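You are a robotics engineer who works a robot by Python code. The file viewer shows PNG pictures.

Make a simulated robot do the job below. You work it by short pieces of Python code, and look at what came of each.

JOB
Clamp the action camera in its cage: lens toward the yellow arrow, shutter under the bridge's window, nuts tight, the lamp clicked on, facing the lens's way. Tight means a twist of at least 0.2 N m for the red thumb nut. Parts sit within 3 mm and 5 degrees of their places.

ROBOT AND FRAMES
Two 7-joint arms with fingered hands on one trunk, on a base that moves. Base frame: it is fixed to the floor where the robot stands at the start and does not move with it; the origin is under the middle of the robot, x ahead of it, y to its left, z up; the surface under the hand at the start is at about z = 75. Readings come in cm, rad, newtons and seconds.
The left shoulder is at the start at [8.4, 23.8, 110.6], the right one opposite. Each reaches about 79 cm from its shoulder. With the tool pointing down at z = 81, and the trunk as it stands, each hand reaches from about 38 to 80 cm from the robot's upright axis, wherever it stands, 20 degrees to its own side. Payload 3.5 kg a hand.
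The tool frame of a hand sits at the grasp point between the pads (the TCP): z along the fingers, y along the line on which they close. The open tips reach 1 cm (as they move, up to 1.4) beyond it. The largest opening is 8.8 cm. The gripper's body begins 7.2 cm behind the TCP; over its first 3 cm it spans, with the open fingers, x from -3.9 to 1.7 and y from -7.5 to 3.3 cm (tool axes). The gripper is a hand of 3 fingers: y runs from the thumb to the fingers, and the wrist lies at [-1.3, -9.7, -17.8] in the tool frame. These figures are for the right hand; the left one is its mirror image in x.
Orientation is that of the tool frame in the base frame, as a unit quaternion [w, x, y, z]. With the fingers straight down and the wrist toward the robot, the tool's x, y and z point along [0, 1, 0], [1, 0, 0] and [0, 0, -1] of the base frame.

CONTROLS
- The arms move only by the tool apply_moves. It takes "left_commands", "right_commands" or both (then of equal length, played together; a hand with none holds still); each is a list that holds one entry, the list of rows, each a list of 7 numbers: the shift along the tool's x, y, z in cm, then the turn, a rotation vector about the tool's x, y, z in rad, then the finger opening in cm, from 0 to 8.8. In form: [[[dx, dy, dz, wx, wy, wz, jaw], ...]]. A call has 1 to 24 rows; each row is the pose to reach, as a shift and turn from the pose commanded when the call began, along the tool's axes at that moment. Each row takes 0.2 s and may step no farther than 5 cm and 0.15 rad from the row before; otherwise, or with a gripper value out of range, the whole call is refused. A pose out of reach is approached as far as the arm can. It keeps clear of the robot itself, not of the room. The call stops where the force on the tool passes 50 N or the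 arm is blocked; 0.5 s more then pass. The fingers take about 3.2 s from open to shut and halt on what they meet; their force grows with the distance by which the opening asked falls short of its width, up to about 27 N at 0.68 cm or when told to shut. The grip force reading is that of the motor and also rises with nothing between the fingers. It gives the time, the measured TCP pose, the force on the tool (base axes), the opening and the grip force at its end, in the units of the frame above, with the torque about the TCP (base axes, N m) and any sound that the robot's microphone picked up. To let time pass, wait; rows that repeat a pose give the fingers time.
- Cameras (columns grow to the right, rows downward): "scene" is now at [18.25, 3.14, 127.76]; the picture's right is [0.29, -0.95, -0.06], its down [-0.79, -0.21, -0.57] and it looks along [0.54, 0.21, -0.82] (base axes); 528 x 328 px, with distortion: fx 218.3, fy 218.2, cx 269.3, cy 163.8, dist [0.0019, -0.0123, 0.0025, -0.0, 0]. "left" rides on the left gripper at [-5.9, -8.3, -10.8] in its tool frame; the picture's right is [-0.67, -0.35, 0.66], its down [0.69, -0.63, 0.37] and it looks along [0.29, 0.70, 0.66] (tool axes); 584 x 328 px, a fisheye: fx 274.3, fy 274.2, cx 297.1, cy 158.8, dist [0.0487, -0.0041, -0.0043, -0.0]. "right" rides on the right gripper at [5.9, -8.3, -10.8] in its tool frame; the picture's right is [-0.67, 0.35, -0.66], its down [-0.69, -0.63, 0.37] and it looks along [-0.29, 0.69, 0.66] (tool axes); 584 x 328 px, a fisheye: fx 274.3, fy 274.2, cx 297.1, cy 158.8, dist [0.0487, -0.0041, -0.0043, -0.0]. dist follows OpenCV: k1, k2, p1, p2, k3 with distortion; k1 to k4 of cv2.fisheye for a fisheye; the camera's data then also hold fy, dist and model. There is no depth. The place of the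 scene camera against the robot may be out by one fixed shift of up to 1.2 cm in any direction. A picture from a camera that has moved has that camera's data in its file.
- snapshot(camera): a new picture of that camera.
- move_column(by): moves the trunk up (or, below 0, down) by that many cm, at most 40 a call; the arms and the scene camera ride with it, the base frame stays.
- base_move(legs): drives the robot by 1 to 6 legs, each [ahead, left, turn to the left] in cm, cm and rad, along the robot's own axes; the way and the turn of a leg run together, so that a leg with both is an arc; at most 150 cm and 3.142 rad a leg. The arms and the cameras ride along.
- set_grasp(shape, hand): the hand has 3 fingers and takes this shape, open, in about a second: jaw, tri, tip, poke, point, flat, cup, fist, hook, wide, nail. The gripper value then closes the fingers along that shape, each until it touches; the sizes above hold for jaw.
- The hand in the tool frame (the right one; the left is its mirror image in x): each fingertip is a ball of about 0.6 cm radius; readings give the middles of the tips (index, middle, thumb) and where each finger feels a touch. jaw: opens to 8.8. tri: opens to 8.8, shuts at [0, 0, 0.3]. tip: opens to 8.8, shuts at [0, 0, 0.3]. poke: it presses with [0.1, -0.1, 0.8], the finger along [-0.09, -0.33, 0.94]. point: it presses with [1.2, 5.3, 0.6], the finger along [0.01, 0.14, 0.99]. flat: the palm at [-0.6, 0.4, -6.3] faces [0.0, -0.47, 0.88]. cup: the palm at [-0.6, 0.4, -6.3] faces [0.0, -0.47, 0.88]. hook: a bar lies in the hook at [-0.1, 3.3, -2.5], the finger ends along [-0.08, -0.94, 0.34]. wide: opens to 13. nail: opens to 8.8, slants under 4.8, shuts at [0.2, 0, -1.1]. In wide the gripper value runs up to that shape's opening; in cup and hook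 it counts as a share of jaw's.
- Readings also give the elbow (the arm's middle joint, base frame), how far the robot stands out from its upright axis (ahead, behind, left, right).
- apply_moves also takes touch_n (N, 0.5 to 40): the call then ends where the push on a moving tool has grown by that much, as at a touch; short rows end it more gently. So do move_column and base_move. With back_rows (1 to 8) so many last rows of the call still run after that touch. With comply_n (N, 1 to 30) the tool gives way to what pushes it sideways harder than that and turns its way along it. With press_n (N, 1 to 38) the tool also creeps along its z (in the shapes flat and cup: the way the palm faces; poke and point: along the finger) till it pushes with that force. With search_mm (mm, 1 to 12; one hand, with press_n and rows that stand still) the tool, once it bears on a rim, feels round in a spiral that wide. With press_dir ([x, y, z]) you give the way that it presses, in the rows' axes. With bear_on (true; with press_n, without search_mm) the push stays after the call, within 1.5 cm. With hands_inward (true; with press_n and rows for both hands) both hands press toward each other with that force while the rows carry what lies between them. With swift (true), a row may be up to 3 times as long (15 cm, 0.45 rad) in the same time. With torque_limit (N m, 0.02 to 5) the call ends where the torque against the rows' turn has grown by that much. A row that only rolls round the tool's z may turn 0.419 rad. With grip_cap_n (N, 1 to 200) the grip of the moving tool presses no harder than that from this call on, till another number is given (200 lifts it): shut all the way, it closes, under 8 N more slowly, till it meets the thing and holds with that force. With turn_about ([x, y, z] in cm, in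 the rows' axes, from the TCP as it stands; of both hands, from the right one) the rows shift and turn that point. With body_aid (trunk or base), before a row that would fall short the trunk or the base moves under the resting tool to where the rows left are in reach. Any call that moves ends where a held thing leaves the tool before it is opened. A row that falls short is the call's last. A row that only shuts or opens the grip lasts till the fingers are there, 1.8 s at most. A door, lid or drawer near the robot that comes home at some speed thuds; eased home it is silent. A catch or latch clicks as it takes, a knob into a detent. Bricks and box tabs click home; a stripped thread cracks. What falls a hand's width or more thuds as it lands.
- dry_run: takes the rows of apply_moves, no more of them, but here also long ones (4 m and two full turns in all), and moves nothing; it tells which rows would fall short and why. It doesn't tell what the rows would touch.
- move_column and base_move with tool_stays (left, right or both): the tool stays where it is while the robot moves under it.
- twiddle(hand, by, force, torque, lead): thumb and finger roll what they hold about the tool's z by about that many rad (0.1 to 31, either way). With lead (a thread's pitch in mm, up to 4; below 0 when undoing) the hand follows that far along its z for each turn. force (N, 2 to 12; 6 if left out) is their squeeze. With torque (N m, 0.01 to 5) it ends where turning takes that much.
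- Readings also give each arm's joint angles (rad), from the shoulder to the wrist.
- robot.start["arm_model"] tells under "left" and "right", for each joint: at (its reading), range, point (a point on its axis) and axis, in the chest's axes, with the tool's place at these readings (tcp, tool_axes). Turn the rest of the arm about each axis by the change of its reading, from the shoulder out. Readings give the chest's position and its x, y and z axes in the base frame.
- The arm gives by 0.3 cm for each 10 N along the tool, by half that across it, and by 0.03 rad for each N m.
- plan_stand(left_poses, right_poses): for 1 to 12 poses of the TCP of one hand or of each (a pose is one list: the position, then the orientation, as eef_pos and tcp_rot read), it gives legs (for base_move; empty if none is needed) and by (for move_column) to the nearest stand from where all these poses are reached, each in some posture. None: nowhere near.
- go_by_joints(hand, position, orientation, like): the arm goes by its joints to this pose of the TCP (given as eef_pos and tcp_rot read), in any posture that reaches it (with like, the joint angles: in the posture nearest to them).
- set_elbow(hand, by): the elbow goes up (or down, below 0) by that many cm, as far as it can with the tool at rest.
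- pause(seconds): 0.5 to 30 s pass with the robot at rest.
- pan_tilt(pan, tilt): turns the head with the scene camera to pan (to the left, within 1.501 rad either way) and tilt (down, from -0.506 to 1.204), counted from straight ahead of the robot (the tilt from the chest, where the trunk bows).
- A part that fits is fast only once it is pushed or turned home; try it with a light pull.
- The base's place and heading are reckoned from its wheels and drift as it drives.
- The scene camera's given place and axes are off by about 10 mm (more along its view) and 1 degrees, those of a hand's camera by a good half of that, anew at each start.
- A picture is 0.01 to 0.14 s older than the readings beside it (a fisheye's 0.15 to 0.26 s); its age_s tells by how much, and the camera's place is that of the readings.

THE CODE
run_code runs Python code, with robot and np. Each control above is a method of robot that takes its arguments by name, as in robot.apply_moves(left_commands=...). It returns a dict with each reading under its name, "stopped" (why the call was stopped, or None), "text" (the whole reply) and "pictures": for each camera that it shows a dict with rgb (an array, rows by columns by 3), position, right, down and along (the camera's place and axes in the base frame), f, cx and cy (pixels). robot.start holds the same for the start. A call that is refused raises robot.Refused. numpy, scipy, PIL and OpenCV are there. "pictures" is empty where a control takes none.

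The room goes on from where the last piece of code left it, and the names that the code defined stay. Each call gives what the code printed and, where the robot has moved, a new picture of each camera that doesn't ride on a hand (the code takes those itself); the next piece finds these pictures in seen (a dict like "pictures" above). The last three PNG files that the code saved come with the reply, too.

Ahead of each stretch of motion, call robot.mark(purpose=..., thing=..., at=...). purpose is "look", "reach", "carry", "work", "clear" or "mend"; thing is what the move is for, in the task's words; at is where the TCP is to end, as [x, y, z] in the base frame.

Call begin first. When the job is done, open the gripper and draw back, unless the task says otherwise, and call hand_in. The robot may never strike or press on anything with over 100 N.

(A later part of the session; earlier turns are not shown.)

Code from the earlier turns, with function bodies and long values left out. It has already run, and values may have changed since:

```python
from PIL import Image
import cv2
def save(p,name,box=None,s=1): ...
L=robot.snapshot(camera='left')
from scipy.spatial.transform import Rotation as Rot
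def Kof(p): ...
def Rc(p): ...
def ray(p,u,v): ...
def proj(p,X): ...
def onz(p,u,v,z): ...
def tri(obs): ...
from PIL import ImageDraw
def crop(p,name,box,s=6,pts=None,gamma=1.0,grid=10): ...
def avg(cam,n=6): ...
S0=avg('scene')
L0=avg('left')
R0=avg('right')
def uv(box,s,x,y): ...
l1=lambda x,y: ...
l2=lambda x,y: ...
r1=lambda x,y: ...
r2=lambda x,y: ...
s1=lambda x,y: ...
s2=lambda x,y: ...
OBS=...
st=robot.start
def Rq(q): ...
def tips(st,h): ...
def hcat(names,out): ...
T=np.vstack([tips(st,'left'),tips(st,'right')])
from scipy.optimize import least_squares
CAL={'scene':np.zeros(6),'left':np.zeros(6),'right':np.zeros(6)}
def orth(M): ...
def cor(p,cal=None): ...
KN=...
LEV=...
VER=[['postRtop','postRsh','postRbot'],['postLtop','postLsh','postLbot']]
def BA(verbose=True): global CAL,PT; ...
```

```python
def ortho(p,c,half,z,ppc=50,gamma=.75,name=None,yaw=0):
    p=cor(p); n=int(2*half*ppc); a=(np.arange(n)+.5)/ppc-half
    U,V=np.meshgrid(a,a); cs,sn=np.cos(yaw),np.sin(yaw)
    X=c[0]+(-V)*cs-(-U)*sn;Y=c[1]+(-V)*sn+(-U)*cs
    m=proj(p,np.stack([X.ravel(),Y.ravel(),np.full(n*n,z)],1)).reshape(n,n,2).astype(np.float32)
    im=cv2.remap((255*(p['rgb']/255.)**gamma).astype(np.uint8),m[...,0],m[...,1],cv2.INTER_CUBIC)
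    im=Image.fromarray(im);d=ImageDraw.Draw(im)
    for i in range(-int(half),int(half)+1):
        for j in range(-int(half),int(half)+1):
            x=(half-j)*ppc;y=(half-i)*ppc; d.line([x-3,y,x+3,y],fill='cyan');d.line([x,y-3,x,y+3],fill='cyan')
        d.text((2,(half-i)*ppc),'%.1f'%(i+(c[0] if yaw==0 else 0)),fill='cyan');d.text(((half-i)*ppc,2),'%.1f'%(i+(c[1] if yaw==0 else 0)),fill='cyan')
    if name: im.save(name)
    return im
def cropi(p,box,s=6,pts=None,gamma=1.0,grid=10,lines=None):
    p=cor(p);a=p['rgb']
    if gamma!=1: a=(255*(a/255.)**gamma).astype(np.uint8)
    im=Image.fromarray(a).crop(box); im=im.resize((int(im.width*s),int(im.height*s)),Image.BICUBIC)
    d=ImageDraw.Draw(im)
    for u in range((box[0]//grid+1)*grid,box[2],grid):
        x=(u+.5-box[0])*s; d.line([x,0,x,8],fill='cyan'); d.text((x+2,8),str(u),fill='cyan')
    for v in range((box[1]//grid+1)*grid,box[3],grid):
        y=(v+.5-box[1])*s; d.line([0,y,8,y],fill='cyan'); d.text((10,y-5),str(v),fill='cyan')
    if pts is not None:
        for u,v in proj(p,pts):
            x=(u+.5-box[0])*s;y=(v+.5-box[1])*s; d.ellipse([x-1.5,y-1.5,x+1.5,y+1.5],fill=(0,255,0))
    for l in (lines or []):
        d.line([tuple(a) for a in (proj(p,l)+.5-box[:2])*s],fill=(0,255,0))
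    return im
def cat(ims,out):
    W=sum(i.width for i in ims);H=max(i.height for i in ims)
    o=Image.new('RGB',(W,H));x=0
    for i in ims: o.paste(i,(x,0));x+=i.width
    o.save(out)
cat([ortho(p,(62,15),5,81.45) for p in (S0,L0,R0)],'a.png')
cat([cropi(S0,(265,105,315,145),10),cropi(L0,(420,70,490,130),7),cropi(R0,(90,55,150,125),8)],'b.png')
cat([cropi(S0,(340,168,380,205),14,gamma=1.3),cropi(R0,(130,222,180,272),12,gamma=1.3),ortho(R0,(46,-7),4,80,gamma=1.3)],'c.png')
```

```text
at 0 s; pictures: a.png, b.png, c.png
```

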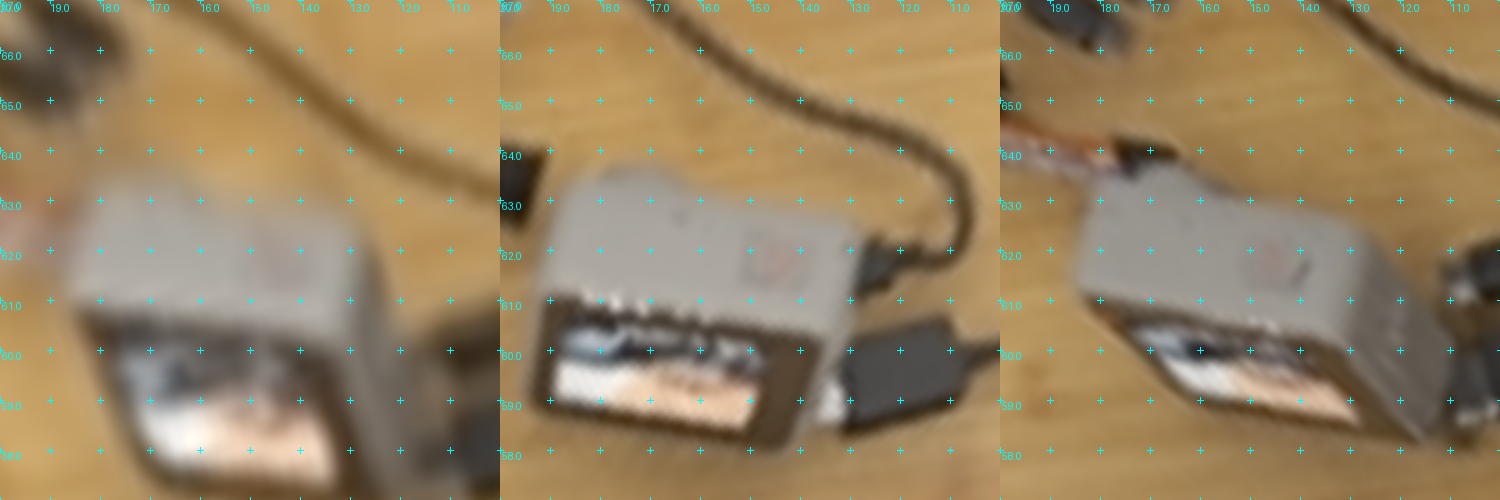

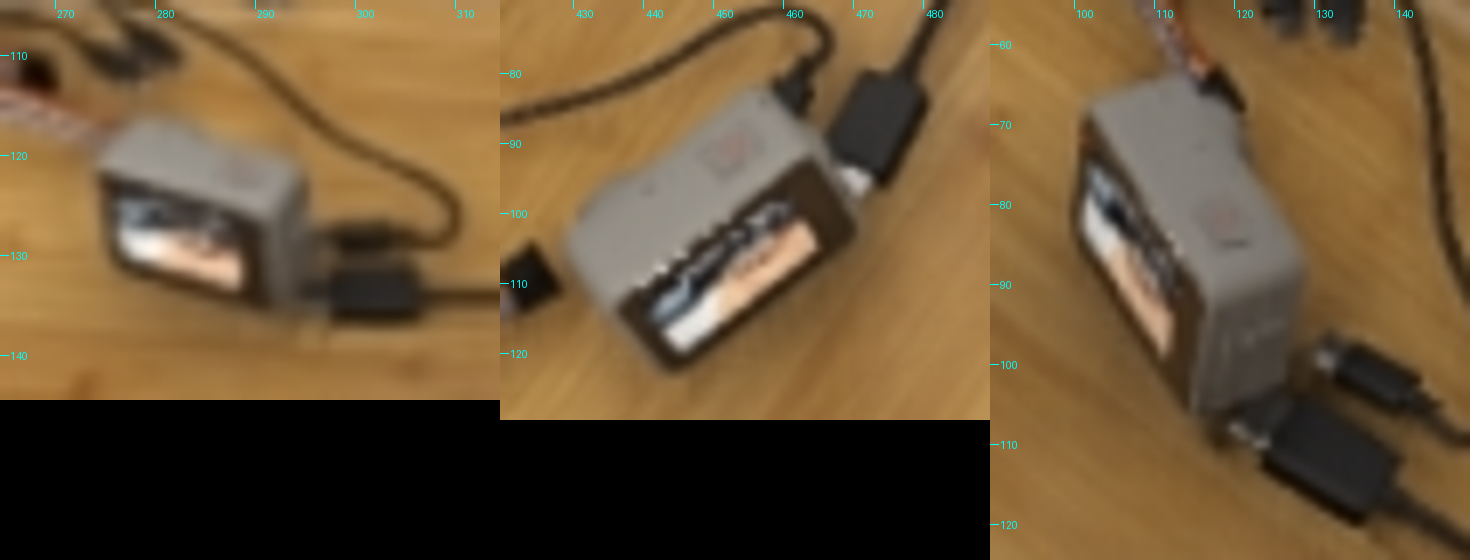

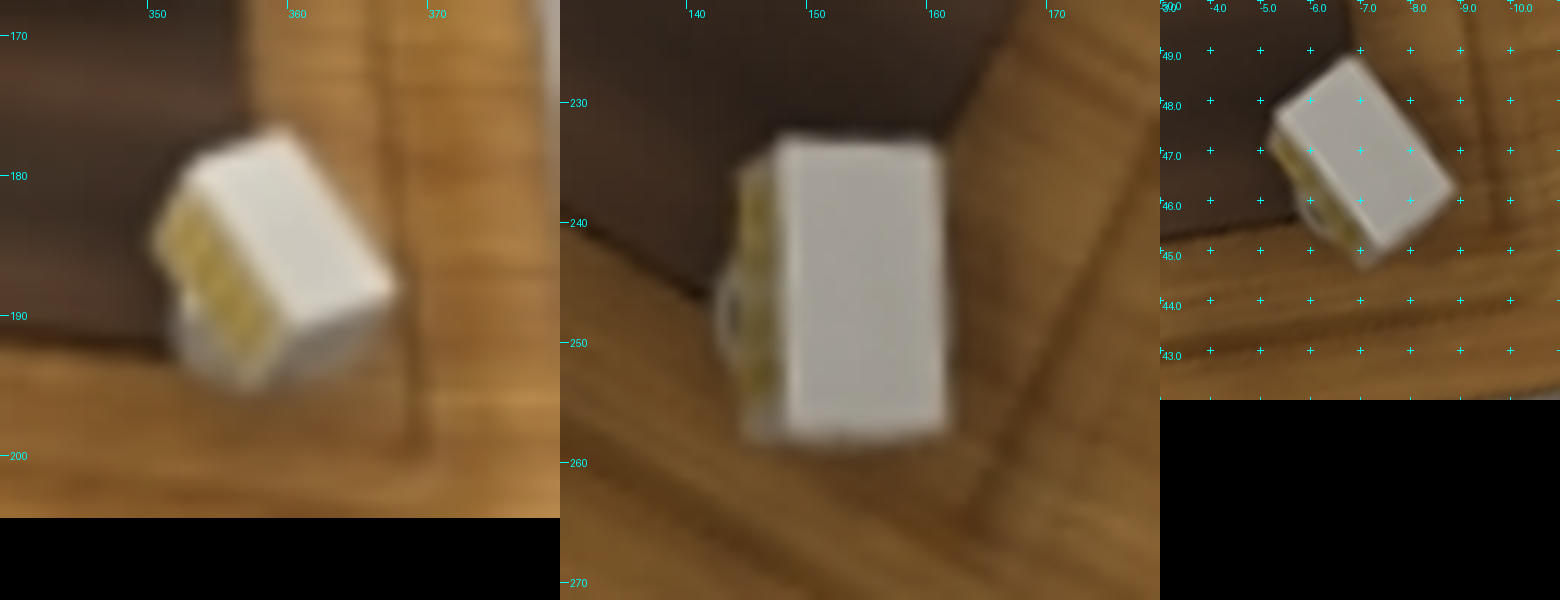

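```python
def Rdown(yaw_deg):
    a=np.radians(yaw_deg); y=np.array([np.cos(a),np.sin(a),0]); z=np.array([0,0,-1.]); return np.array([np.cross(y,z),y,z]).T
CMD={h:(np.array(st[h+'_eef_pos']),Rq(st[h+'_tcp_rot'])) for h in('left','right')}
def rel(h,P,Rm,jaw):
    p0,Q0=CMD[h]; return [*map(float,Q0.T@(np.array(P)-p0)),*map(float,Rot.from_matrix(Q0.T@Rm).as_rotvec()),float(jaw)]
def dry(h,poses):
    r=robot.dry_run(**{h+'_commands':[[rel(h,P,Rdown(y) if np.isscalar(y) else y,5) for P,y in poses]]}); print(h,r['text']); return r
r=dry('left',[((61.8,16,90),-8.6),((61.8,16,79.5),-8.6),((61.8,16,90),-8.6),((57,19,90),-55),((53,21,90),-100),((49,24,90),-145),((45.8,26.3,90),-190.7),((45.8,26.3,80.5),-190.7)])
print(r.keys())
r=dry('right',[((55.3,0.8,86),8.7),((55.3,0.8,79),8.7),((55.3,0.8,88),8.7),((53,7,88),50),((50,13,88),90),((48,20,88),130),((45.8,26.3,88),169.3),((45.8,26.3,82.5),169.3)])
cat([ortho(p,(45.83,26.33),6,78.3,ppc=45,yaw=np.radians(-10.6)) for p in (S0,L0,R0)],'a.png')
cat([cropi(S0,(60,0,240,130),5)],'b.png')
```

```text
left left hand would fall short: row 7, 8 (row 7: joint 3, 7 at its end (1 is at the shoulder); short by 1.3 cm and 1.641 rad; another posture of the arm reaches the last pose; with body_aid the robot looks for a place from which the rows are in reach)
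left fingertips at the last pose, as now bent (base frame): [[41.1, 27.6, 80.4], [40.7, 26.3, 80.3], [50.7, 25.3, 80.5]]
dict_keys(['stopped', 'text', 'left hand would fall short', 'left fingertips at the last pose, as now bent (base frame)', 'pictures'])
right right hand would fall short: row 5, 6, 7, 8 (row 5: joint 7 at its end (1 is at the shoulder); short by 4.2 cm and 0.436 rad; no clear posture reaches the last pose from here; it does with the base 14.1 cm ahead and 14.1 to the left; with body_aid the robot looks for a place from which the rows are in reach)
right fingertips at the last pose, as now bent (base frame): [[41.0, 26.7, 82.4], [41.2, 28.1, 82.3], [50.9, 25.3, 82.5]]
at 0 s; pictures: scene, a.png, b.png
```

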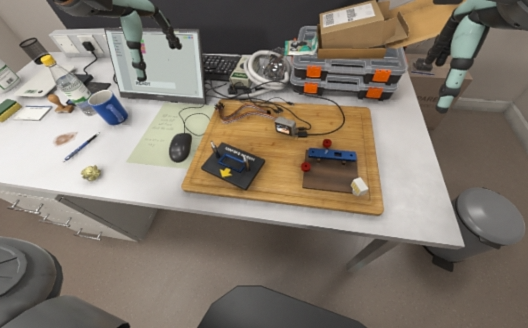

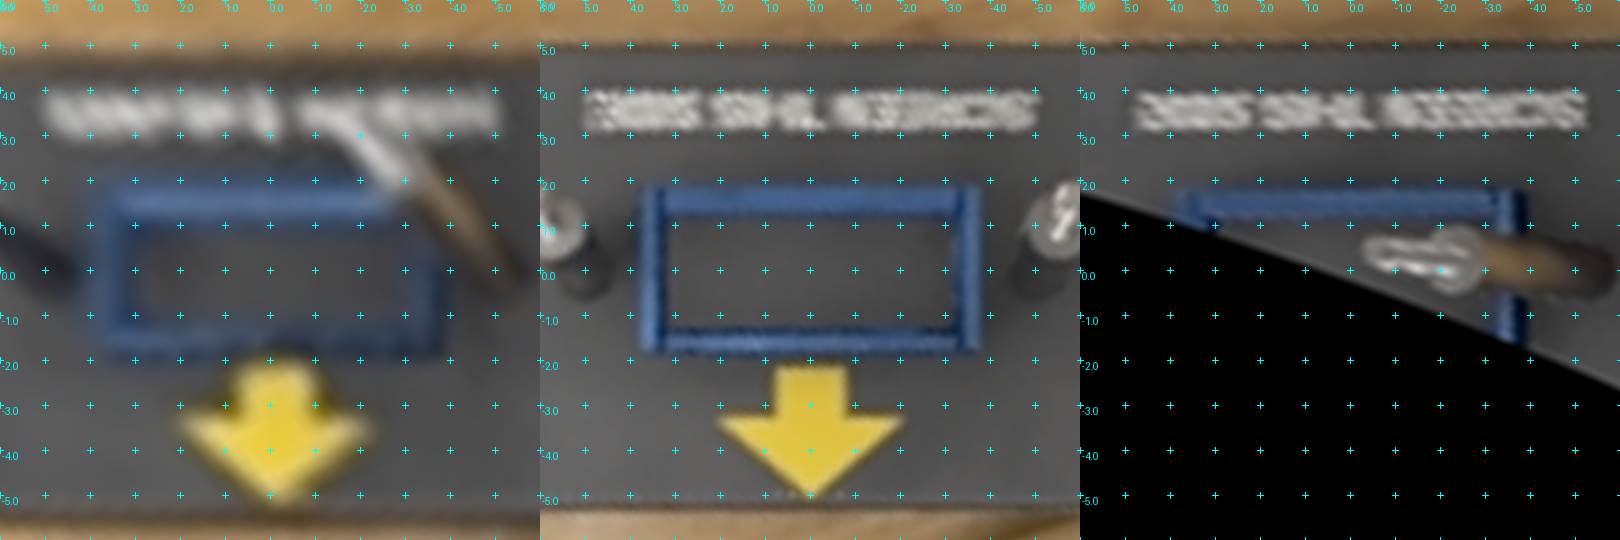

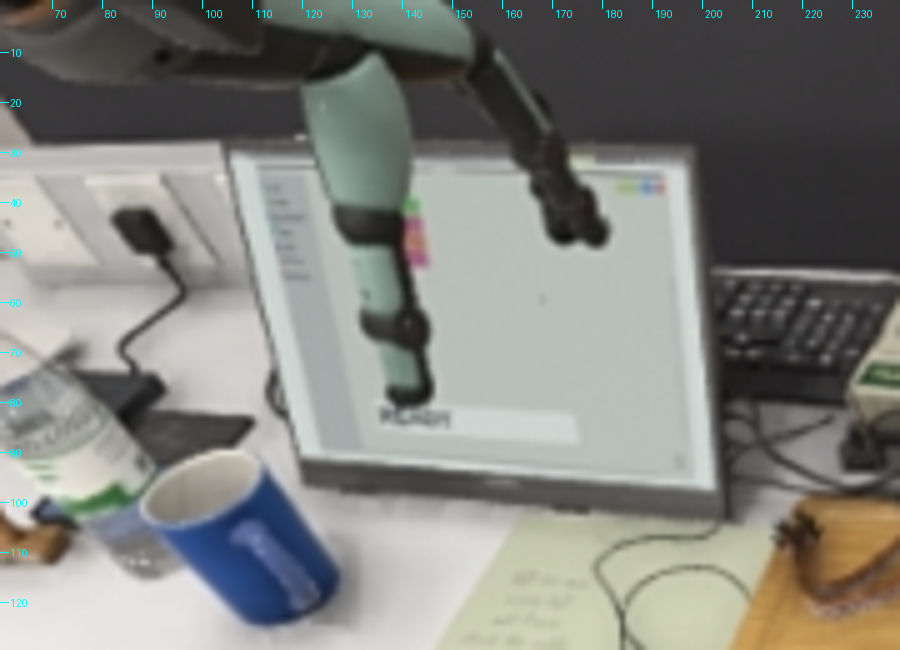

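```python
AM=st['arm_model']
CH=(np.array(st['chest position']),np.array(st['chest axes']).T)
def fk(h,q,full=False,ch=None):
    m=AM[h]; ch=ch or CH; Rm=ch[1].copy(); t=ch[0].copy(); pts=[];axs=[]
    for i in range(7):
        a=np.array(m['axis'][i]);a=a/np.linalg.norm(a);p=np.array(m['point'][i])
        pts.append(Rm@p+t);axs.append(Rm@a)
        Ri=cv2.Rodrigues(a*(q[i]-m['at'][i]))[0]; t=t+Rm@(p-Ri@p); Rm=Rm@Ri
    P=Rm@np.array(m['tcp'])+t; Q=Rm@np.array(m['tool_axes']).T
    return (P,Q,np.array(pts),np.array(axs)) if full else (P,Q)
def ik(h,P,Q,q0,it=60,ch=None,margin=0.03,center=0.0):
    rg=np.array(AM[h]['range']); q=np.array(q0,float)
    for i in range(it):
        p,Rm,pts,axs=fk(h,q,True,ch)
        e=np.r_[(P-p)/30,cv2.Rodrigues(orth(Q@Rm.T))[0].ravel()]
        if np.linalg.norm(e)<1e-3 and (center==0 or i>8): return q,True
        J=np.vstack([np.cross(axs,p-pts).T/30,axs.T])
        Ji=J.T@np.linalg.inv(J@J.T+1e-3*np.eye(6)); dq=Ji@e
        if center and i<8:
            x=(q-rg.mean(1))/((rg[:,1]-rg[:,0])/2); dq+=(np.eye(7)-Ji@J)@(-center*x**7)
        dq*=min(1,.4/np.abs(dq).max()); q=np.clip(q+dq,rg[:,0]+margin,rg[:,1]-margin)
    return q,False
for h in('left','right'):
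    print(fk(h,st[h+'_joint angles'],True)[2])
# how far each hand can sweep from the present posture, by the robot's own dry run
def sweep(h,P,sgn):
    ys=[sgn*a for a in range(0,230,15)]
    r=robot.dry_run(**{h+'_commands':[[rel(h,P,Rdown(y),5) for y in ys]]}); print(h,P,sgn,r['text'].split('\n')[0][:230])
for h,Ps in(('left',[(61.8,16,80),(45.8,26.3,82),(55.3,.8,79)]),('right',[(61.8,16,80),(45.8,26.3,82),(55.3,.8,79)])):
    for P in Ps:
        for s in(1,-1): sweep(h,P,s)
```

```text
[[  6.65   17.299 110.065]
 [  8.384  23.789 110.536]
 [  9.137  32.48  112.904]
 [ 13.47   52.193 119.614]
 [ 21.366  47.662 122.634]
 [ 34.577  33.868 126.266]
 [ 37.896  33.876 121.878]]
[[  6.654 -17.311 110.064]
 [  8.872 -23.159 112.561]
 [ 15.096 -28.432 116.443]
 [ 31.148 -38.4   126.235]
 [ 34.477 -29.514 127.612]
 [ 36.255 -10.157 127.488]
 [ 39.577 -10.154 123.101]]
left (61.8, 16, 80) 1 left hand would fall short: row 9, 10, 11, 12, 13, 14, 15, 16 (row 9: joint 7 at its end (1 is at the shoulder); short by 0.2 cm and 0.175 rad; the last pose is in reach with the trunk moved by -15.0 cm; with body_aid the robot lo
left (61.8, 16, 80) -1 left hand would fall short: row 9, 10, 11, 12, 13, 14, 15, 16 (row 9: the arm is stretched; short by 0.2 cm and 0.14 rad; the last pose is in reach with the trunk moved by -5.0 cm; with body_aid the robot looks for a place from wh
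left (45.8, 26.3, 82) 1 left hand would fall short: row 8, 9, 10, 11, 12, 13, 14 (row 8: the arm would meet the robot's body; short by 0.0 cm and 0.279 rad; another posture of the arm reaches the last pose; with body_aid the robot looks for a place from 
left (45.8, 26.3, 82) -1 left hand would fall short: row 13, 14, 15, 16 (row 13: the arm would meet the robot's body; short by 0.0 cm and 1.571 rad; another posture of the arm reaches the last pose; with body_aid the robot looks for a place from which the
left (55.3, 0.8, 79) 1 left hand would fall short: row 7, 8, 9, 10, 11, 12, 13, 14, 15, 16 (row 7: the arm would meet the robot's body; short by 0.0 cm and 0.227 rad; another posture of the arm reaches the last pose; with body_aid the robot looks for a 
left (55.3, 0.8, 79) -1 left hand would fall short: row 11, 12, 13, 14, 15, 16 (row 11: the arm is stretched; short by 0.0 cm and 0.192 rad; the last pose is in reach with the trunk moved by -15.0 cm; with body_aid the robot looks for a place from which 
right (61.8, 16, 80) 1 right hand would fall short: row 1, 4, 5, 6, 7, 8, 9, 10, 11, 12, 13, 14, 15, 16 (row 1: the arm is stretched; short by 1.0 cm and 0.0 rad; no clear posture reaches the last pose from here; it does with the base 14.1 cm ahead and 
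right (61.8, 16, 80) -1 right hand would fall short: row 1, 2, 3, 4, 5, 6, 7, 8, 9, 10, 11, 12, 13, 14, 15, 16 (row 1: the arm is stretched; short by 1.0 cm and 0.0 rad; no clear posture reaches the last pose from here; it does with the base 10.0 cm ahea
right (45.8, 26.3, 82) 1 right hand would fall short: row 1, 2, 3, 6, 7, 8, 9, 10, 11, 12, 13, 14, 15, 16 (row 1: the arm would meet the robot's body; short by 6.2 cm and 0.0 rad; no clear posture reaches the last pose from here; it does with the base 14.
right (45.8, 26.3, 82) -1 right hand would fall short: row 1, 2, 3, 4, 5, 6, 7, 8, 9, 10, 11, 12, 13, 14, 15, 16 (row 1: the arm would meet the robot's body; short by 6.2 cm and 0.0 rad; no clear posture reaches the last pose from here; it does with the ba
right (55.3, 0.8, 79) 1 right hand would fall short: row 11, 12, 13, 14, 15, 16 (row 11: the arm is stretched; short by 0.1 cm and 0.262 rad; the last pose is in reach with the trunk moved by -15.0 cm; with body_aid the robot looks for a place from which
right (55.3, 0.8, 79) -1 right hand would fall short: row 8, 9, 10, 11, 12, 13, 14, 15, 16 (row 8: the arm is stretched; short by 0.0 cm and 0.209 rad; another posture of the arm reaches the last pose; with body_aid the robot looks for a place from which
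at 0 s; pictures: scene
```

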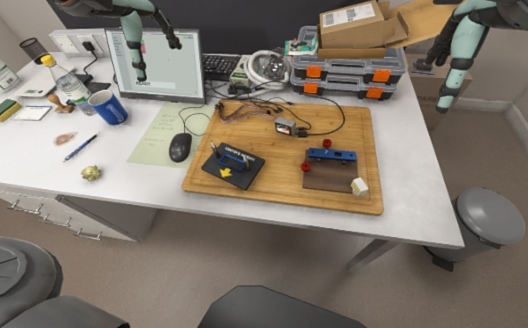

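```python
rng=np.random.default_rng(0)
def sols(h,P,Q,n=60,ch=None):
    rg=np.array(AM[h]['range']);o=[]
    for i in range(n):
        q,ok=ik(h,np.array(P,float),Q,rng.uniform(rg[:,0],rg[:,1]),it=50,ch=ch)
        if ok: o.append(q)
    return o
for y in (90,45,0,-45,-90,-135,-165,-190.7,-225):
    o=sols('left',(45.8,26.3,84),Rdown(y),80)
    print('yaw',y,len(o))
    for sg in(-1,1):
        oo=sorted([q for q in o if np.sign(q[5])==sg],key=lambda q:q[1])
        for q in oo[::max(1,len(oo)//4)]: print('   ',q.round(2),fk('left',q,True)[2][3].round(0))
```

```text
yaw 90 23
    [ 0.69 -0.37  0.29  1.93 -0.21 -2.54  1.96] [21. 12. 86.]
    [ 0.67 -0.3   0.22  1.93  0.02 -2.73  2.16] [21. 14. 85.]
    [ 0.66 -0.26  0.19  1.93  0.13 -2.83  2.26] [21. 14. 85.]
    [ 0.66 -0.26  0.19  1.93  0.13 -2.83  2.26] [21. 14. 85.]
    [ 1.28  1.01 -1.22  1.96  2.38 -2.83 -2.27] [ 32.  42. 106.]
    [ 0.67 -0.31  0.23  1.93  0.83  2.69  2.97] [21. 13. 85.]
    [ 2.26  0.7  -2.54  1.94 -1.76  1.28 -0.61] [ 35.  28. 127.]
    [ 2.14  0.83 -2.35  1.95 -1.97  1.51 -0.68] [ 35.  32. 124.]
    [ 1.72  1.03 -1.78  1.96 -2.5   2.1  -0.99] [ 34.  40. 115.]
    [ 1.57  1.05 -1.6   1.96 -2.69  2.29 -1.14] [ 34.  41. 112.]
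yaw 45 29
    [ 0.51 -0.37  0.26  2.2  -0.07 -2.12  0.98] [17. 12. 84.]
    [ 0.51 -0.37  0.26  2.2  -0.07 -2.12  0.98] [17. 12. 84.]
    [ 0.46 -0.07  0.06  2.2   0.38 -2.48  1.48] [18. 21. 82.]
    [ 0.65  0.82 -0.52  2.21  1.61 -2.83  2.82] [23. 43. 92.]
    [ 1.11  1.18 -1.12  2.23  1.52 -2.22  2.83] [ 27.  47. 105.]
    [ 0.46  0.1  -0.04  2.2   1.56  2.68  2.68] [18. 25. 82.]
    [ 2.25  0.91 -2.54  2.22 -2.49  1.21 -0.81] [ 33.  34. 127.]
    [ 2.11  1.04 -2.35  2.22 -2.57  1.4  -0.98] [ 33.  38. 124.]
    [ 2.02  1.1  -2.24  2.23 -2.63  1.5  -1.08] [ 32.  40. 122.]
    [ 1.91  1.16 -2.09  2.23 -2.7   1.61 -1.19] [ 32.  42. 120.]
    [ 1.66  1.23 -1.79  2.24 -2.83  1.81 -1.4 ] [ 30.  44. 115.]
yaw 0 28
    [ 0.56 -0.33  0.52  2.28  0.62 -2.27  0.3 ] [18. 14. 84.]
    [ 0.49  1.11 -0.42  2.28  1.15 -1.67  1.47] [18. 49. 97.]
    [ 1.84  1.44 -2.11  2.3   0.83 -1.01  2.01] [ 25.  48. 119.]
    [-1.12  2.43  0.87  2.16  0.87 -0.87  2.01] [ 24.  45. 121.]
    [ 0.59 -0.37  0.57  2.28  2.1   2.25  1.77] [19. 13. 84.]
    [ 0.48 -0.17  0.39  2.27  2.21  2.31  1.96] [17. 19. 82.]
    [ 0.36  0.56 -0.04  2.27  2.83  2.1   2.88] [16. 39. 85.]
    [-1.12  2.43  0.87  2.16 -2.72  0.87 -1.59] [ 24.  45. 121.]
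yaw -45 33
    [ 1.79 -0.36  2.07  2.1   0.07 -2.32 -1.34] [ 33.   6. 106.]
    [ 0.56  0.03  0.52  2.08  1.78 -2.83  0.45] [21. 25. 83.]
    [ 0.56  1.35 -0.51  2.08  1.61 -1.03  0.26] [ 17.  52. 104.]
    [-1.12  2.36  0.82  1.96  1.87 -0.21 -0.05] [ 22.  47. 121.]
    [ 0.39  0.58  0.13  2.07 -2.83  2.01  2.12] [17. 40. 86.]
    [ 0.39  0.58  0.13  2.07 -2.83  2.01  2.12] [17. 40. 86.]
    [-1.08  2.38  0.76  1.96 -1.3   0.18  2.95] [ 23.  46. 121.]
    [-1.    2.42  0.65  1.97 -1.08  0.12  2.79] [ 23.  45. 122.]
    [-0.88  2.51  0.48  1.97  0.49  0.07  1.31] [ 24.  43. 124.]
yaw -90 42
    [ 1.73 -0.23  1.98  1.78  0.13 -2.83 -1.51] [ 36.  10. 106.]
    [ 1.76 -0.22  2.01  1.78  0.03 -2.76 -1.59] [ 36.  10. 107.]
    [ 0.6   0.45  0.23  1.76  2.44 -2.83  0.15] [23. 36. 87.]
    [ 0.58  0.85 -0.12  1.76  2.2  -2.02 -0.35] [21. 45. 93.]
    [ 1.81  1.39 -2.09  1.78  2.83 -0.82 -1.35] [ 27.  47. 119.]
    [ 1.73  1.41 -1.97  1.78  2.76 -0.85 -1.28] [ 26.  48. 118.]
    [ 1.73 -0.23  1.98  1.78  0.73  2.83 -0.91] [ 36.  10. 106.]
    [ 2.1   0.07  2.54  1.77  0.98  1.92 -0.37] [ 37.  14. 118.]
    [ 0.74  1.22 -0.58  1.77 -1.71  1.47  1.65] [ 22.  50. 102.]
    [ 0.81  1.28 -0.7   1.77 -1.61  1.38  1.65] [ 22.  50. 104.]
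    [ 1.14  1.41 -1.18  1.79 -1.3   1.12  1.62] [ 23.  50. 110.]
yaw -135 43
    [ 1.74 -0.22  1.96  1.52 -0.28 -2.83 -2.1 ] [ 36.  10. 106.]
    [ 2.02 -0.02  2.45  1.51 -1.16 -2.1  -2.6 ] [ 37.  13. 115.]
    [ 0.82  0.78 -0.3   1.5   2.83 -2.8  -0.43] [27. 41. 95.]
    [ 0.85  0.87 -0.42  1.5   2.7  -2.53 -0.67] [27. 43. 97.]
    [ 0.87  0.9  -0.47  1.5   2.68 -2.45 -0.74] [27. 43. 97.]
    [ 1.74 -0.22  1.96  1.52  0.32  2.83 -1.5 ] [ 36.  10. 106.]
    [ 2.04  0.    2.48  1.51  0.54  2.07 -0.87] [ 37.  13. 116.]
    [ 0.9   0.95 -0.55  1.5  -2.23  2.35  0.57] [28. 44. 99.]
    [ 1.12  1.13 -0.98  1.52 -1.75  1.95  0.72] [ 28.  46. 105.]
    [ 1.48  1.21 -1.54  1.52 -1.33  1.64  0.71] [ 30.  45. 112.]
yaw -165 30
    [ 1.66 -0.32  1.78  1.45 -0.42 -2.83 -2.52] [ 34.   8. 104.]
    [ 1.17  0.99 -0.97  1.45  2.82 -2.44 -1.21] [ 31.  43. 104.]
    [ 1.2   1.01 -1.03  1.45  2.8  -2.39 -1.26] [ 31.  43. 105.]
    [ 1.66 -0.32  1.78  1.45  0.18  2.83 -1.92] [ 34.   8. 104.]
    [ 2.07 -0.05  2.54  1.44  0.33  1.95 -1.11] [ 36.  11. 116.]
    [ 1.1   0.95 -0.84  1.44 -2.41  2.61 -0.05] [ 31.  42. 102.]
    [ 1.19  1.   -1.01  1.45 -2.16  2.41  0.07] [ 31.  43. 104.]
    [ 1.7   1.07 -1.84  1.45 -1.41  1.83  0.19] [ 34.  41. 115.]
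yaw -190.7 28
    [ 1.91 -0.34  2.15  1.48 -1.35 -2.08  2.92] [ 34.   6. 109.]
    [ 1.93 -0.33  2.19  1.48 -1.39 -2.05  2.91] [ 34.   6. 110.]
    [ 1.99 -0.28  2.31  1.48 -1.51 -1.96  2.9 ] [ 34.   6. 112.]
    [ 2.03 -0.25  2.37  1.47 -1.58 -1.91  2.9 ] [ 34.   7. 113.]
    [ 1.59  1.01 -1.63  1.49  2.77 -2.14 -1.84] [ 34.  40. 112.]
    [ 2.   -0.27  2.33  1.47  0.35  1.94 -1.5 ] [ 34.   7. 112.]
    [ 2.1   0.75 -2.54  1.47 -0.99  1.57 -0.28] [ 36.  31. 122.]
    [ 1.26  0.95 -1.1   1.48 -2.53  2.7  -0.49] [ 33.  41. 105.]
    [ 1.3   0.97 -1.15  1.48 -2.42  2.61 -0.43] [ 33.  41. 106.]
    [ 1.52  1.01 -1.52  1.49 -1.97  2.24 -0.22] [ 34.  40. 111.]
yaw -225 21
    [ 2.16 -0.37  2.52  1.63 -1.95 -1.43  2.3 ] [ 31.   3. 115.]
    [ 1.34  0.95 -1.24  1.64  2.82 -2.83 -1.66] [ 34.  40. 106.]
    [ 1.34  0.95 -1.24  1.64  2.82 -2.83 -1.66] [ 34.  40. 106.]
    [ 1.34  0.95 -1.24  1.64  2.82 -2.83 -1.66] [ 34.  40. 106.]
    [ 1.34  0.95 -1.24  1.64  2.82 -2.83 -1.66] [ 34.  40. 106.]
    [ 1.66  0.98 -1.71  1.65  2.56 -2.21 -2.17] [ 35.  39. 114.]
    [ 2.17  0.68 -2.54  1.63 -1.27  1.48 -0.5 ] [ 36.  28. 124.]
    [ 1.35  0.95 -1.25  1.64 -2.83  2.81 -1.03] [ 34.  40. 107.]
    [ 1.38  0.96 -1.29  1.65 -2.74  2.73 -0.96] [ 34.  40. 107.]
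    [ 1.43  0.97 -1.36  1.65 -2.6   2.6  -0.85] [ 34.  40. 108.]
    [ 1.49  0.98 -1.45  1.65 -2.47  2.49 -0.77] [ 34.  40. 110.]
at 0 s; pictures: none, as the robot has not moved
```

```python
def dry(h,poses):
    rows=[];prev=np.zeros(3)
    for P,y in poses:
        r=rel(h,P,Rdown(y) if np.isscalar(y) else y,5); w=np.array(r[3:6]); n=np.linalg.norm(w)
        if n>1e-6:
            w=min([w*(1+k*2*np.pi/n) for k in(-1,0,1)],key=lambda a:np.linalg.norm(a-prev))
        prev=w; r[3:6]=map(float,w); rows.append(r)
    r=robot.dry_run(**{h+'_commands':[rows]}); print(h,r['text']); return r
r=dry('left',[((61.8,16,90),-8.6),((61.8,16,79.5),-8.6),((61.8,16,90),-8.6),((57,19,90),-55),((53,21,90),-100),((49,24,90),-145),((45.8,26.3,90),-190.7),((45.8,26.3,80.5),-190.7)])
def pose(P,y):
    q=Rot.from_matrix(Rdown(y) if np.isscalar(y) else y).as_quat(); return [*map(float,P),float(q[3]),*map(float,q[:3])]
print(robot.plan_stand(left_poses=[pose((61.8,16,79.5),-8.6),pose((45.8,26.3,80.5),-190.7),pose((55.3,.8,78.5),-171.3),pose((45.8,26.3,82.5),-10.7),pose((60.3,2.7,77),-45),pose((47,-7,79),-52)])['text'])
s=cor(S0)
for n,u,v,z in[('monBR',204,102,75),('monBL',120,96,75),('mug',118,120,75),('bottle',90,112,75),('tbox',340,98,75),('edge',280,222,75)]: print(n,onz(s,u,v,z))
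print(tri([(s,198.5,28.5),(cor(L0),216,152)]))
```

```text
left left hand would fall short: row 7, 8 (row 7: joint 5 at its end (1 is at the shoulder); short by 4.0 cm and 0.803 rad; another posture of the arm reaches the last pose; with body_aid the robot looks for a place from which the rows are in reach)
left fingertips at the last pose, as now bent (base frame): [[41.1, 27.6, 80.4], [40.7, 26.3, 80.3], [50.7, 25.3, 80.5]]
legs: [[15.0, -7.5, 0.0]]
by: 0.0
monBR [70.3  49.21 75.  ]
monBL [65.577 84.765 75.   ]
mug [53.903 75.845 75.   ]
bottle [54.795 90.177 75.   ]
tbox [84.197  1.417 75.   ]
edge [34.393  9.196 75.   ]
(array([89.103, 56.275, 90.961]), [array([-0.9,  2.9]), array([-2.2, -3.8])])
at 0 s; pictures: scene
```

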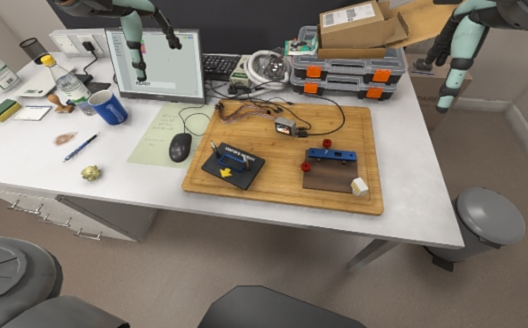

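```python
def dry(h,poses,quiet=False):
    rows=[];prev=np.zeros(3)
    for P,y in poses:
        r=rel(h,P,Rdown(y) if np.isscalar(y) else y,5); w=np.array(r[3:6]); n=np.linalg.norm(w)
        if n>1e-6:
            w=min([w*(1+k*2*np.pi/n) for k in(-1,0,1)],key=lambda a:np.linalg.norm(a-prev))
        prev=w; r[3:6]=map(float,w); rows.append(r)
    r=robot.dry_run(**{h+'_commands':[rows]}); t=r['text'].split('\n')[0].replace('with body_aid the robot looks for a place from which the rows are in reach','')
    if not quiet: print(t)
    return t
for P in[(45.8,26.3,80.5),(45.8,26.3,83),(45.8,26.3,86),(45.8,26.3,89),(51,25,83),(51,25,89),(55.3,.8,79)]:
    print(P,end=' ');dry('left',[(P,-y) for y in range(0,211,10)])
def Rt(y,ty=0,tx=0): return Rdown(y)@Rot.from_euler('yx',[ty,tx],degrees=True).as_matrix()
for ty in(-25,-15,0,15,25):
  for z in (83,89):
    print(ty,z,end=' ')
    dry('left',[(P,Rt(y,ty)) for P,y in[((61.8,16,90),-8.6),((61.8,16,79.5),-8.6),((61.8,16,z),-8.6),((59,19,z),-55),((56,21,z),-100),((53,24,z),-145),((52,25,z),-170),((51,25.3,z),-190.7),((45.8,26.3,z),-190.7),((45.8,26.3,80.5),-190.7)]])
```

```text
(45.8, 26.3, 80.5) every row is in reach
(45.8, 26.3, 83) every row is in reach
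(45.8, 26.3, 86) every row is in reach
(45.8, 26.3, 89) left hand would fall short: row 17, 18, 19, 20, 21, 22 (row 17: joint 5 at its end (1 is at the shoulder); short by 0.2 cm and 0.192 rad; another posture of the arm reaches the last pose; )
(51, 25, 83) every row is in reach
(51, 25, 89) left hand would fall short: row 16, 17, 18, 19, 20, 21, 22 (row 16: joint 5 at its end (1 is at the shoulder); short by 0.1 cm and 0.087 rad; another posture of the arm reaches the last pose; )
(55.3, 0.8, 79) left hand would fall short: row 16, 17, 18, 19, 20, 21, 22 (row 16: the arm is stretched; short by 0.1 cm and 0.175 rad; the last pose is in reach with the trunk moved by -15.0 cm; )
-25 83 left hand would fall short: row 6, 8, 9, 10 (row 6: joint 4 at its end (1 is at the shoulder); short by 2.7 cm and 0.541 rad; another posture of the arm reaches the last pose; )
-25 89 left hand would fall short: row 6, 7, 8, 9, 10 (row 6: joint 5, 6 at its end (1 is at the shoulder); short by 3.5 cm and 0.628 rad; another posture of the arm reaches the last pose; )
-15 83 left hand would fall short: row 7, 8 (row 7: joint 5 at its end (1 is at the shoulder); short by 1.4 cm and 0.436 rad; another posture of the arm reaches the last pose; )
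-15 89 left hand would fall short: row 6, 7, 8, 9, 10 (row 6: joint 5 at its end (1 is at the shoulder); short by 2.1 cm and 0.384 rad; another posture of the arm reaches the last pose; )
0 83 every row is in reach
0 89 left hand would fall short: row 7, 8, 9, 10 (row 7: joint 5 at its end (1 is at the shoulder); short by 1.4 cm and 0.454 rad; another posture of the arm reaches the last pose; )
15 83 every row is in reach
15 89 left hand would fall short: row 7, 8, 9, 10 (row 7: joint 5 at its end (1 is at the shoulder); short by 0.8 cm and 0.262 rad; another posture of the arm reaches the last pose; )
25 83 every row is in reach
25 89 every row is in reach
at 0 s; pictures: scene
```

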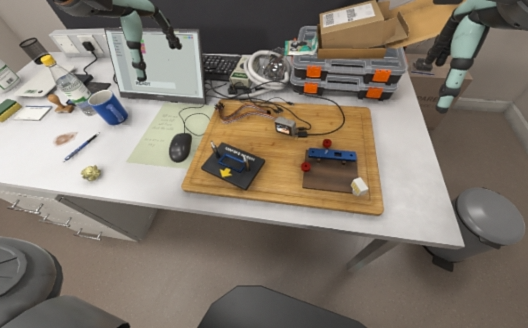

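```python
from scipy.interpolate import PchipInterpolator
LAST=st; JAW={'left':8.8,'right':8.8}
def yawof(Q): return np.degrees(np.arctan2(Q[1,1],Q[0,1]))
def meas(h='left',r=None):
    r=r or LAST; return np.array(r[h+'_eef_pos']),Rq(r[h+'_tcp_rot'])
def show(r,h='left'):
    o='right' if h=='left' else 'left'
    print('\n'.join(l for l in r['text'].split('\n') if not l.startswith((o+'_','stands','chest axes','head','trunk'))))
    P,Q=meas(h,r); print('yaw %.2f'%yawof(Q),'z axis',Q[:,2],'cmd',CMD[h][0],'%.2f'%yawof(CMD[h][1]))
def mkrows(h,wps,v=2.5,w=0.13,ease=True,n=None):
    # wps: (P, yaw or R, jaw); smooth path through them, in the axes of the commanded pose
    K=[np.r_[np.zeros(6),JAW[h]]]
    for P,y,j in wps:
        r=np.array(rel(h,P,Rdown(y) if np.isscalar(y) else y,K[-1][6] if j is None else j)); a=r[3:6]; m=np.linalg.norm(a)
        if m>1e-6: r[3:6]=min([a*(1+k*2*np.pi/m) for k in(-1,0,1)],key=lambda b:np.linalg.norm(b-K[-1][3:6]))
        K.append(r)
    K=np.array(K); D=np.diff(K,axis=0)
    s=np.r_[0,np.cumsum(np.maximum(np.maximum(np.linalg.norm(D[:,:3],axis=1)/v,np.linalg.norm(D[:,3:6],axis=1)/w),1e-3))]
    f=PchipInterpolator(s,K); N=n or int(np.ceil(s[-1]))+(1 if ease else 0)
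    while True:
        wt=np.ones(N)
        if ease and N>2: wt[0]=wt[-1]=.5
        rows=f(np.cumsum(wt)/wt.sum()*s[-1]); d=np.diff(np.vstack([K[0],rows]),axis=0)
        if np.linalg.norm(d[:,:3],axis=1).max()<4.8 and np.linalg.norm(d[:,3:6],axis=1).max()<.148: break
        N+=1
    rows[:,6]=np.clip(rows[:,6],0,8.8)
    return rows
def absol(h,row):
    p0,Q0=CMD[h]; return p0+Q0@np.array(row[:3]),Q0@Rot.from_rotvec(row[3:6]).as_matrix()
def go(h,wps,v=2.5,w=.13,ease=True,n=None,check=True,quiet=False,**kw):
    global LAST
    rows=mkrows(h,wps,v,w,ease,n); A=[(*absol(h,r),r[6]) for r in rows]
    if check:
        idx=np.unique(np.linspace(0,len(rows)-1,min(24,len(rows))).round().astype(int))
        t=robot.dry_run(**{h+'_commands':[rows[idx].tolist()]})['text']
        if 'every row is in reach' not in t: raise RuntimeError(t)
    nc=int(np.ceil(len(A)/24)); per=int(np.ceil(len(A)/nc))
    for c in range(nc):
        part=A[c*per:(c+1)*per]
        rr=rows.tolist() if nc==1 else [rel(h,*a) for a in part]
        r=robot.apply_moves(**{h+'_commands':[rr]},**kw); LAST=r; JAW[h]=part[-1][2]
        if r['stopped'] or 'press_n' in kw or 'comply_n' in kw:
            CMD[h]=meas(h,r); break
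        CMD[h]=part[-1][:2]
    if not quiet: print(len(A),'rows; stopped:',r['stopped']); show(r,h)
    return r
def pic(cam,n=4):
    p=avg(cam,n); p['cam']=cam
    if cam!='scene': p['tcp']=meas(cam); p['tips']=tips(LAST,cam)
    return p
robot.mark(purpose='reach',thing='action camera',at=[61.6,14.7,85])
r=go('left',[((58.5,18,92),-7,6),((61.6,14.7,85),-8.6,5.5)],v=3.5)
L1=pic('left');S1=pic('scene');R1=pic('right')
save(L1,'l.png',None,2);save(R1,'r.png',None,2)
```

```text
11 rows; stopped: None
time: 3.3
left_eef_pos: [61.67, 14.64, 85.1]
left_tcp_rot: [-0.002, 0.757, 0.653, 0.002]
left_ft_force: [-0.1, 0.0, 0.3]
left_ft_torque: [0.0, 0.0, 0.0]
left_opening: 5.41
left_finger_force: 0.0
left_shape: jaw
left_fingertips: [[-0.45, 3.3, 0.24], [0.89, 3.33, 0.33], [0.03, -3.42, 0.3]]
left_joint angles: [1.101, 0.768, -0.792, 1.634, 1.155, -1.527, 1.241]
left_elbow: [32.53, 38.08, 99.47]
left joints allow a turn about the tool's z of: [1.92, -1.396]
robot x, y, heading: [-0.57, -0.08, 0.005]
chest position: [3.2, 0.05, 110.73]
yaw -8.44 z axis [ 0.     0.006 -1.   ] cmd [61.6 14.7 85. ] -8.60
at 3 s; pictures: scene, l.png, r.png
```

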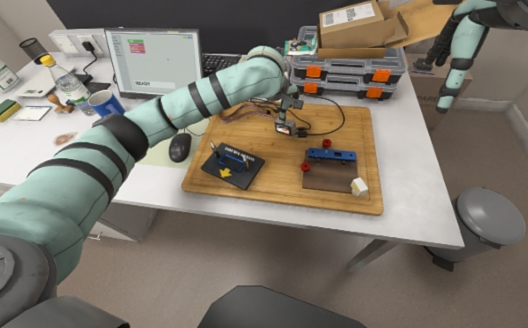

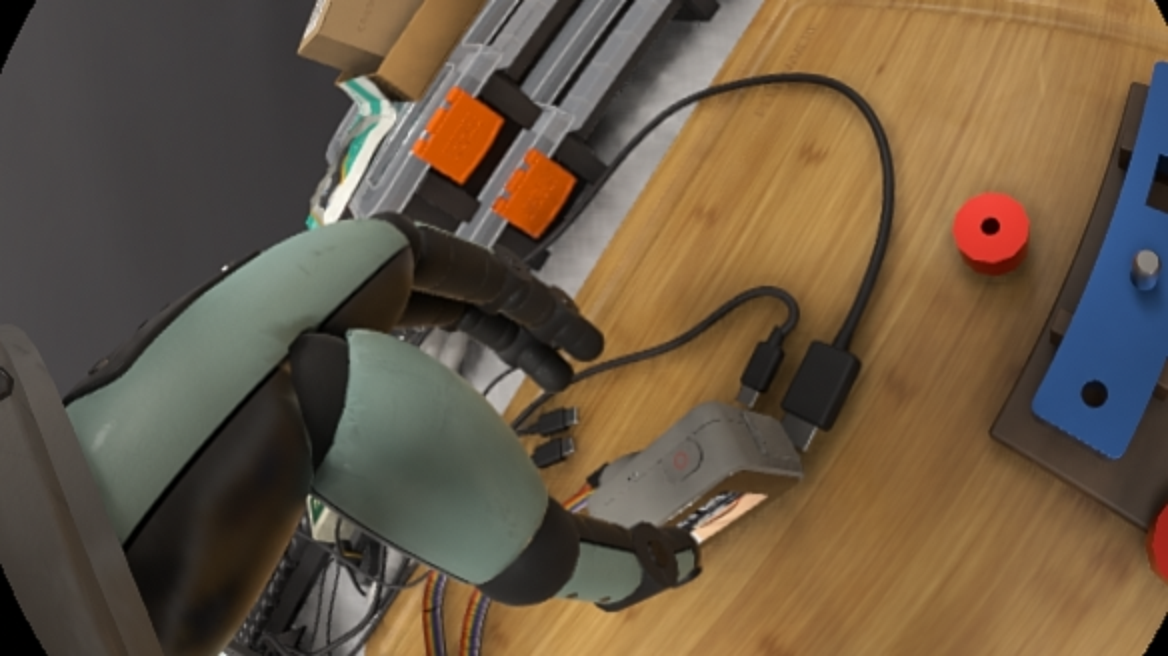

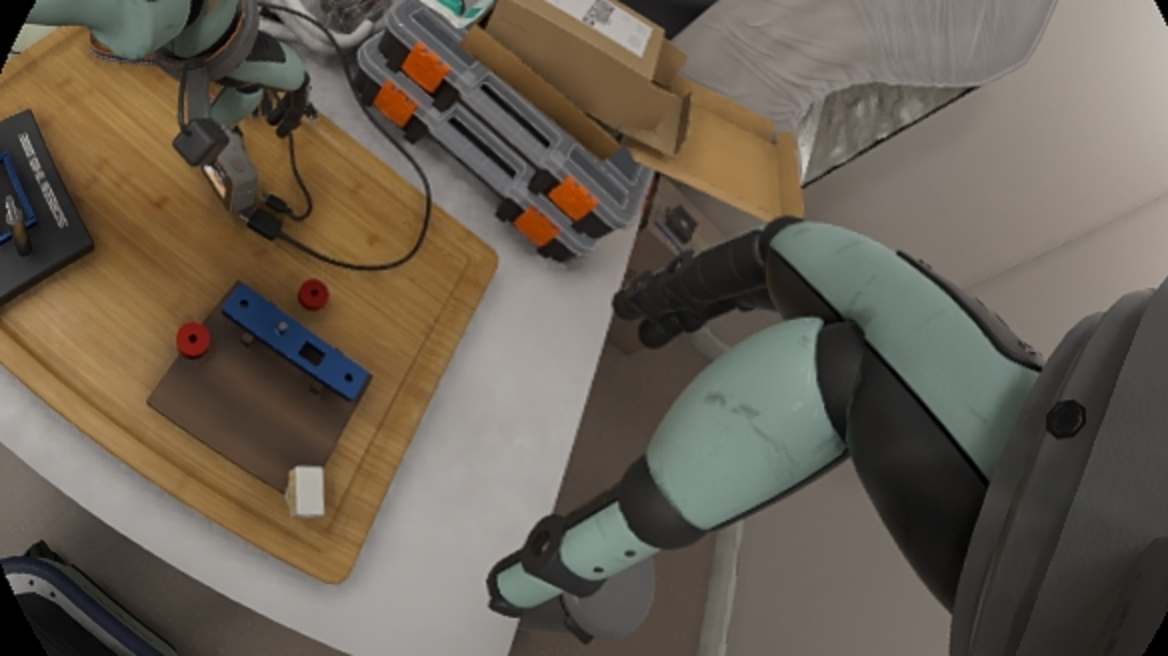

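```python
P_=np.array([PT[k] for k in('holeA','nutF','pin','shutter')])
cropi(L1,(460,80,584,240),6,P_).save('a.png')
cropi(L1,(255,150,425,305),6,np.vstack([P_,L1['tips']]),gamma=.7).save('b.png')
cat([cropi(R1,(85,20,175,110),7,L1['tips'],gamma=.6),cropi(S1,(260,80,320,140),10,L1['tips'],gamma=.6)],'c.png')
```

```text
at 3 s; pictures: a.png, b.png, c.png
```

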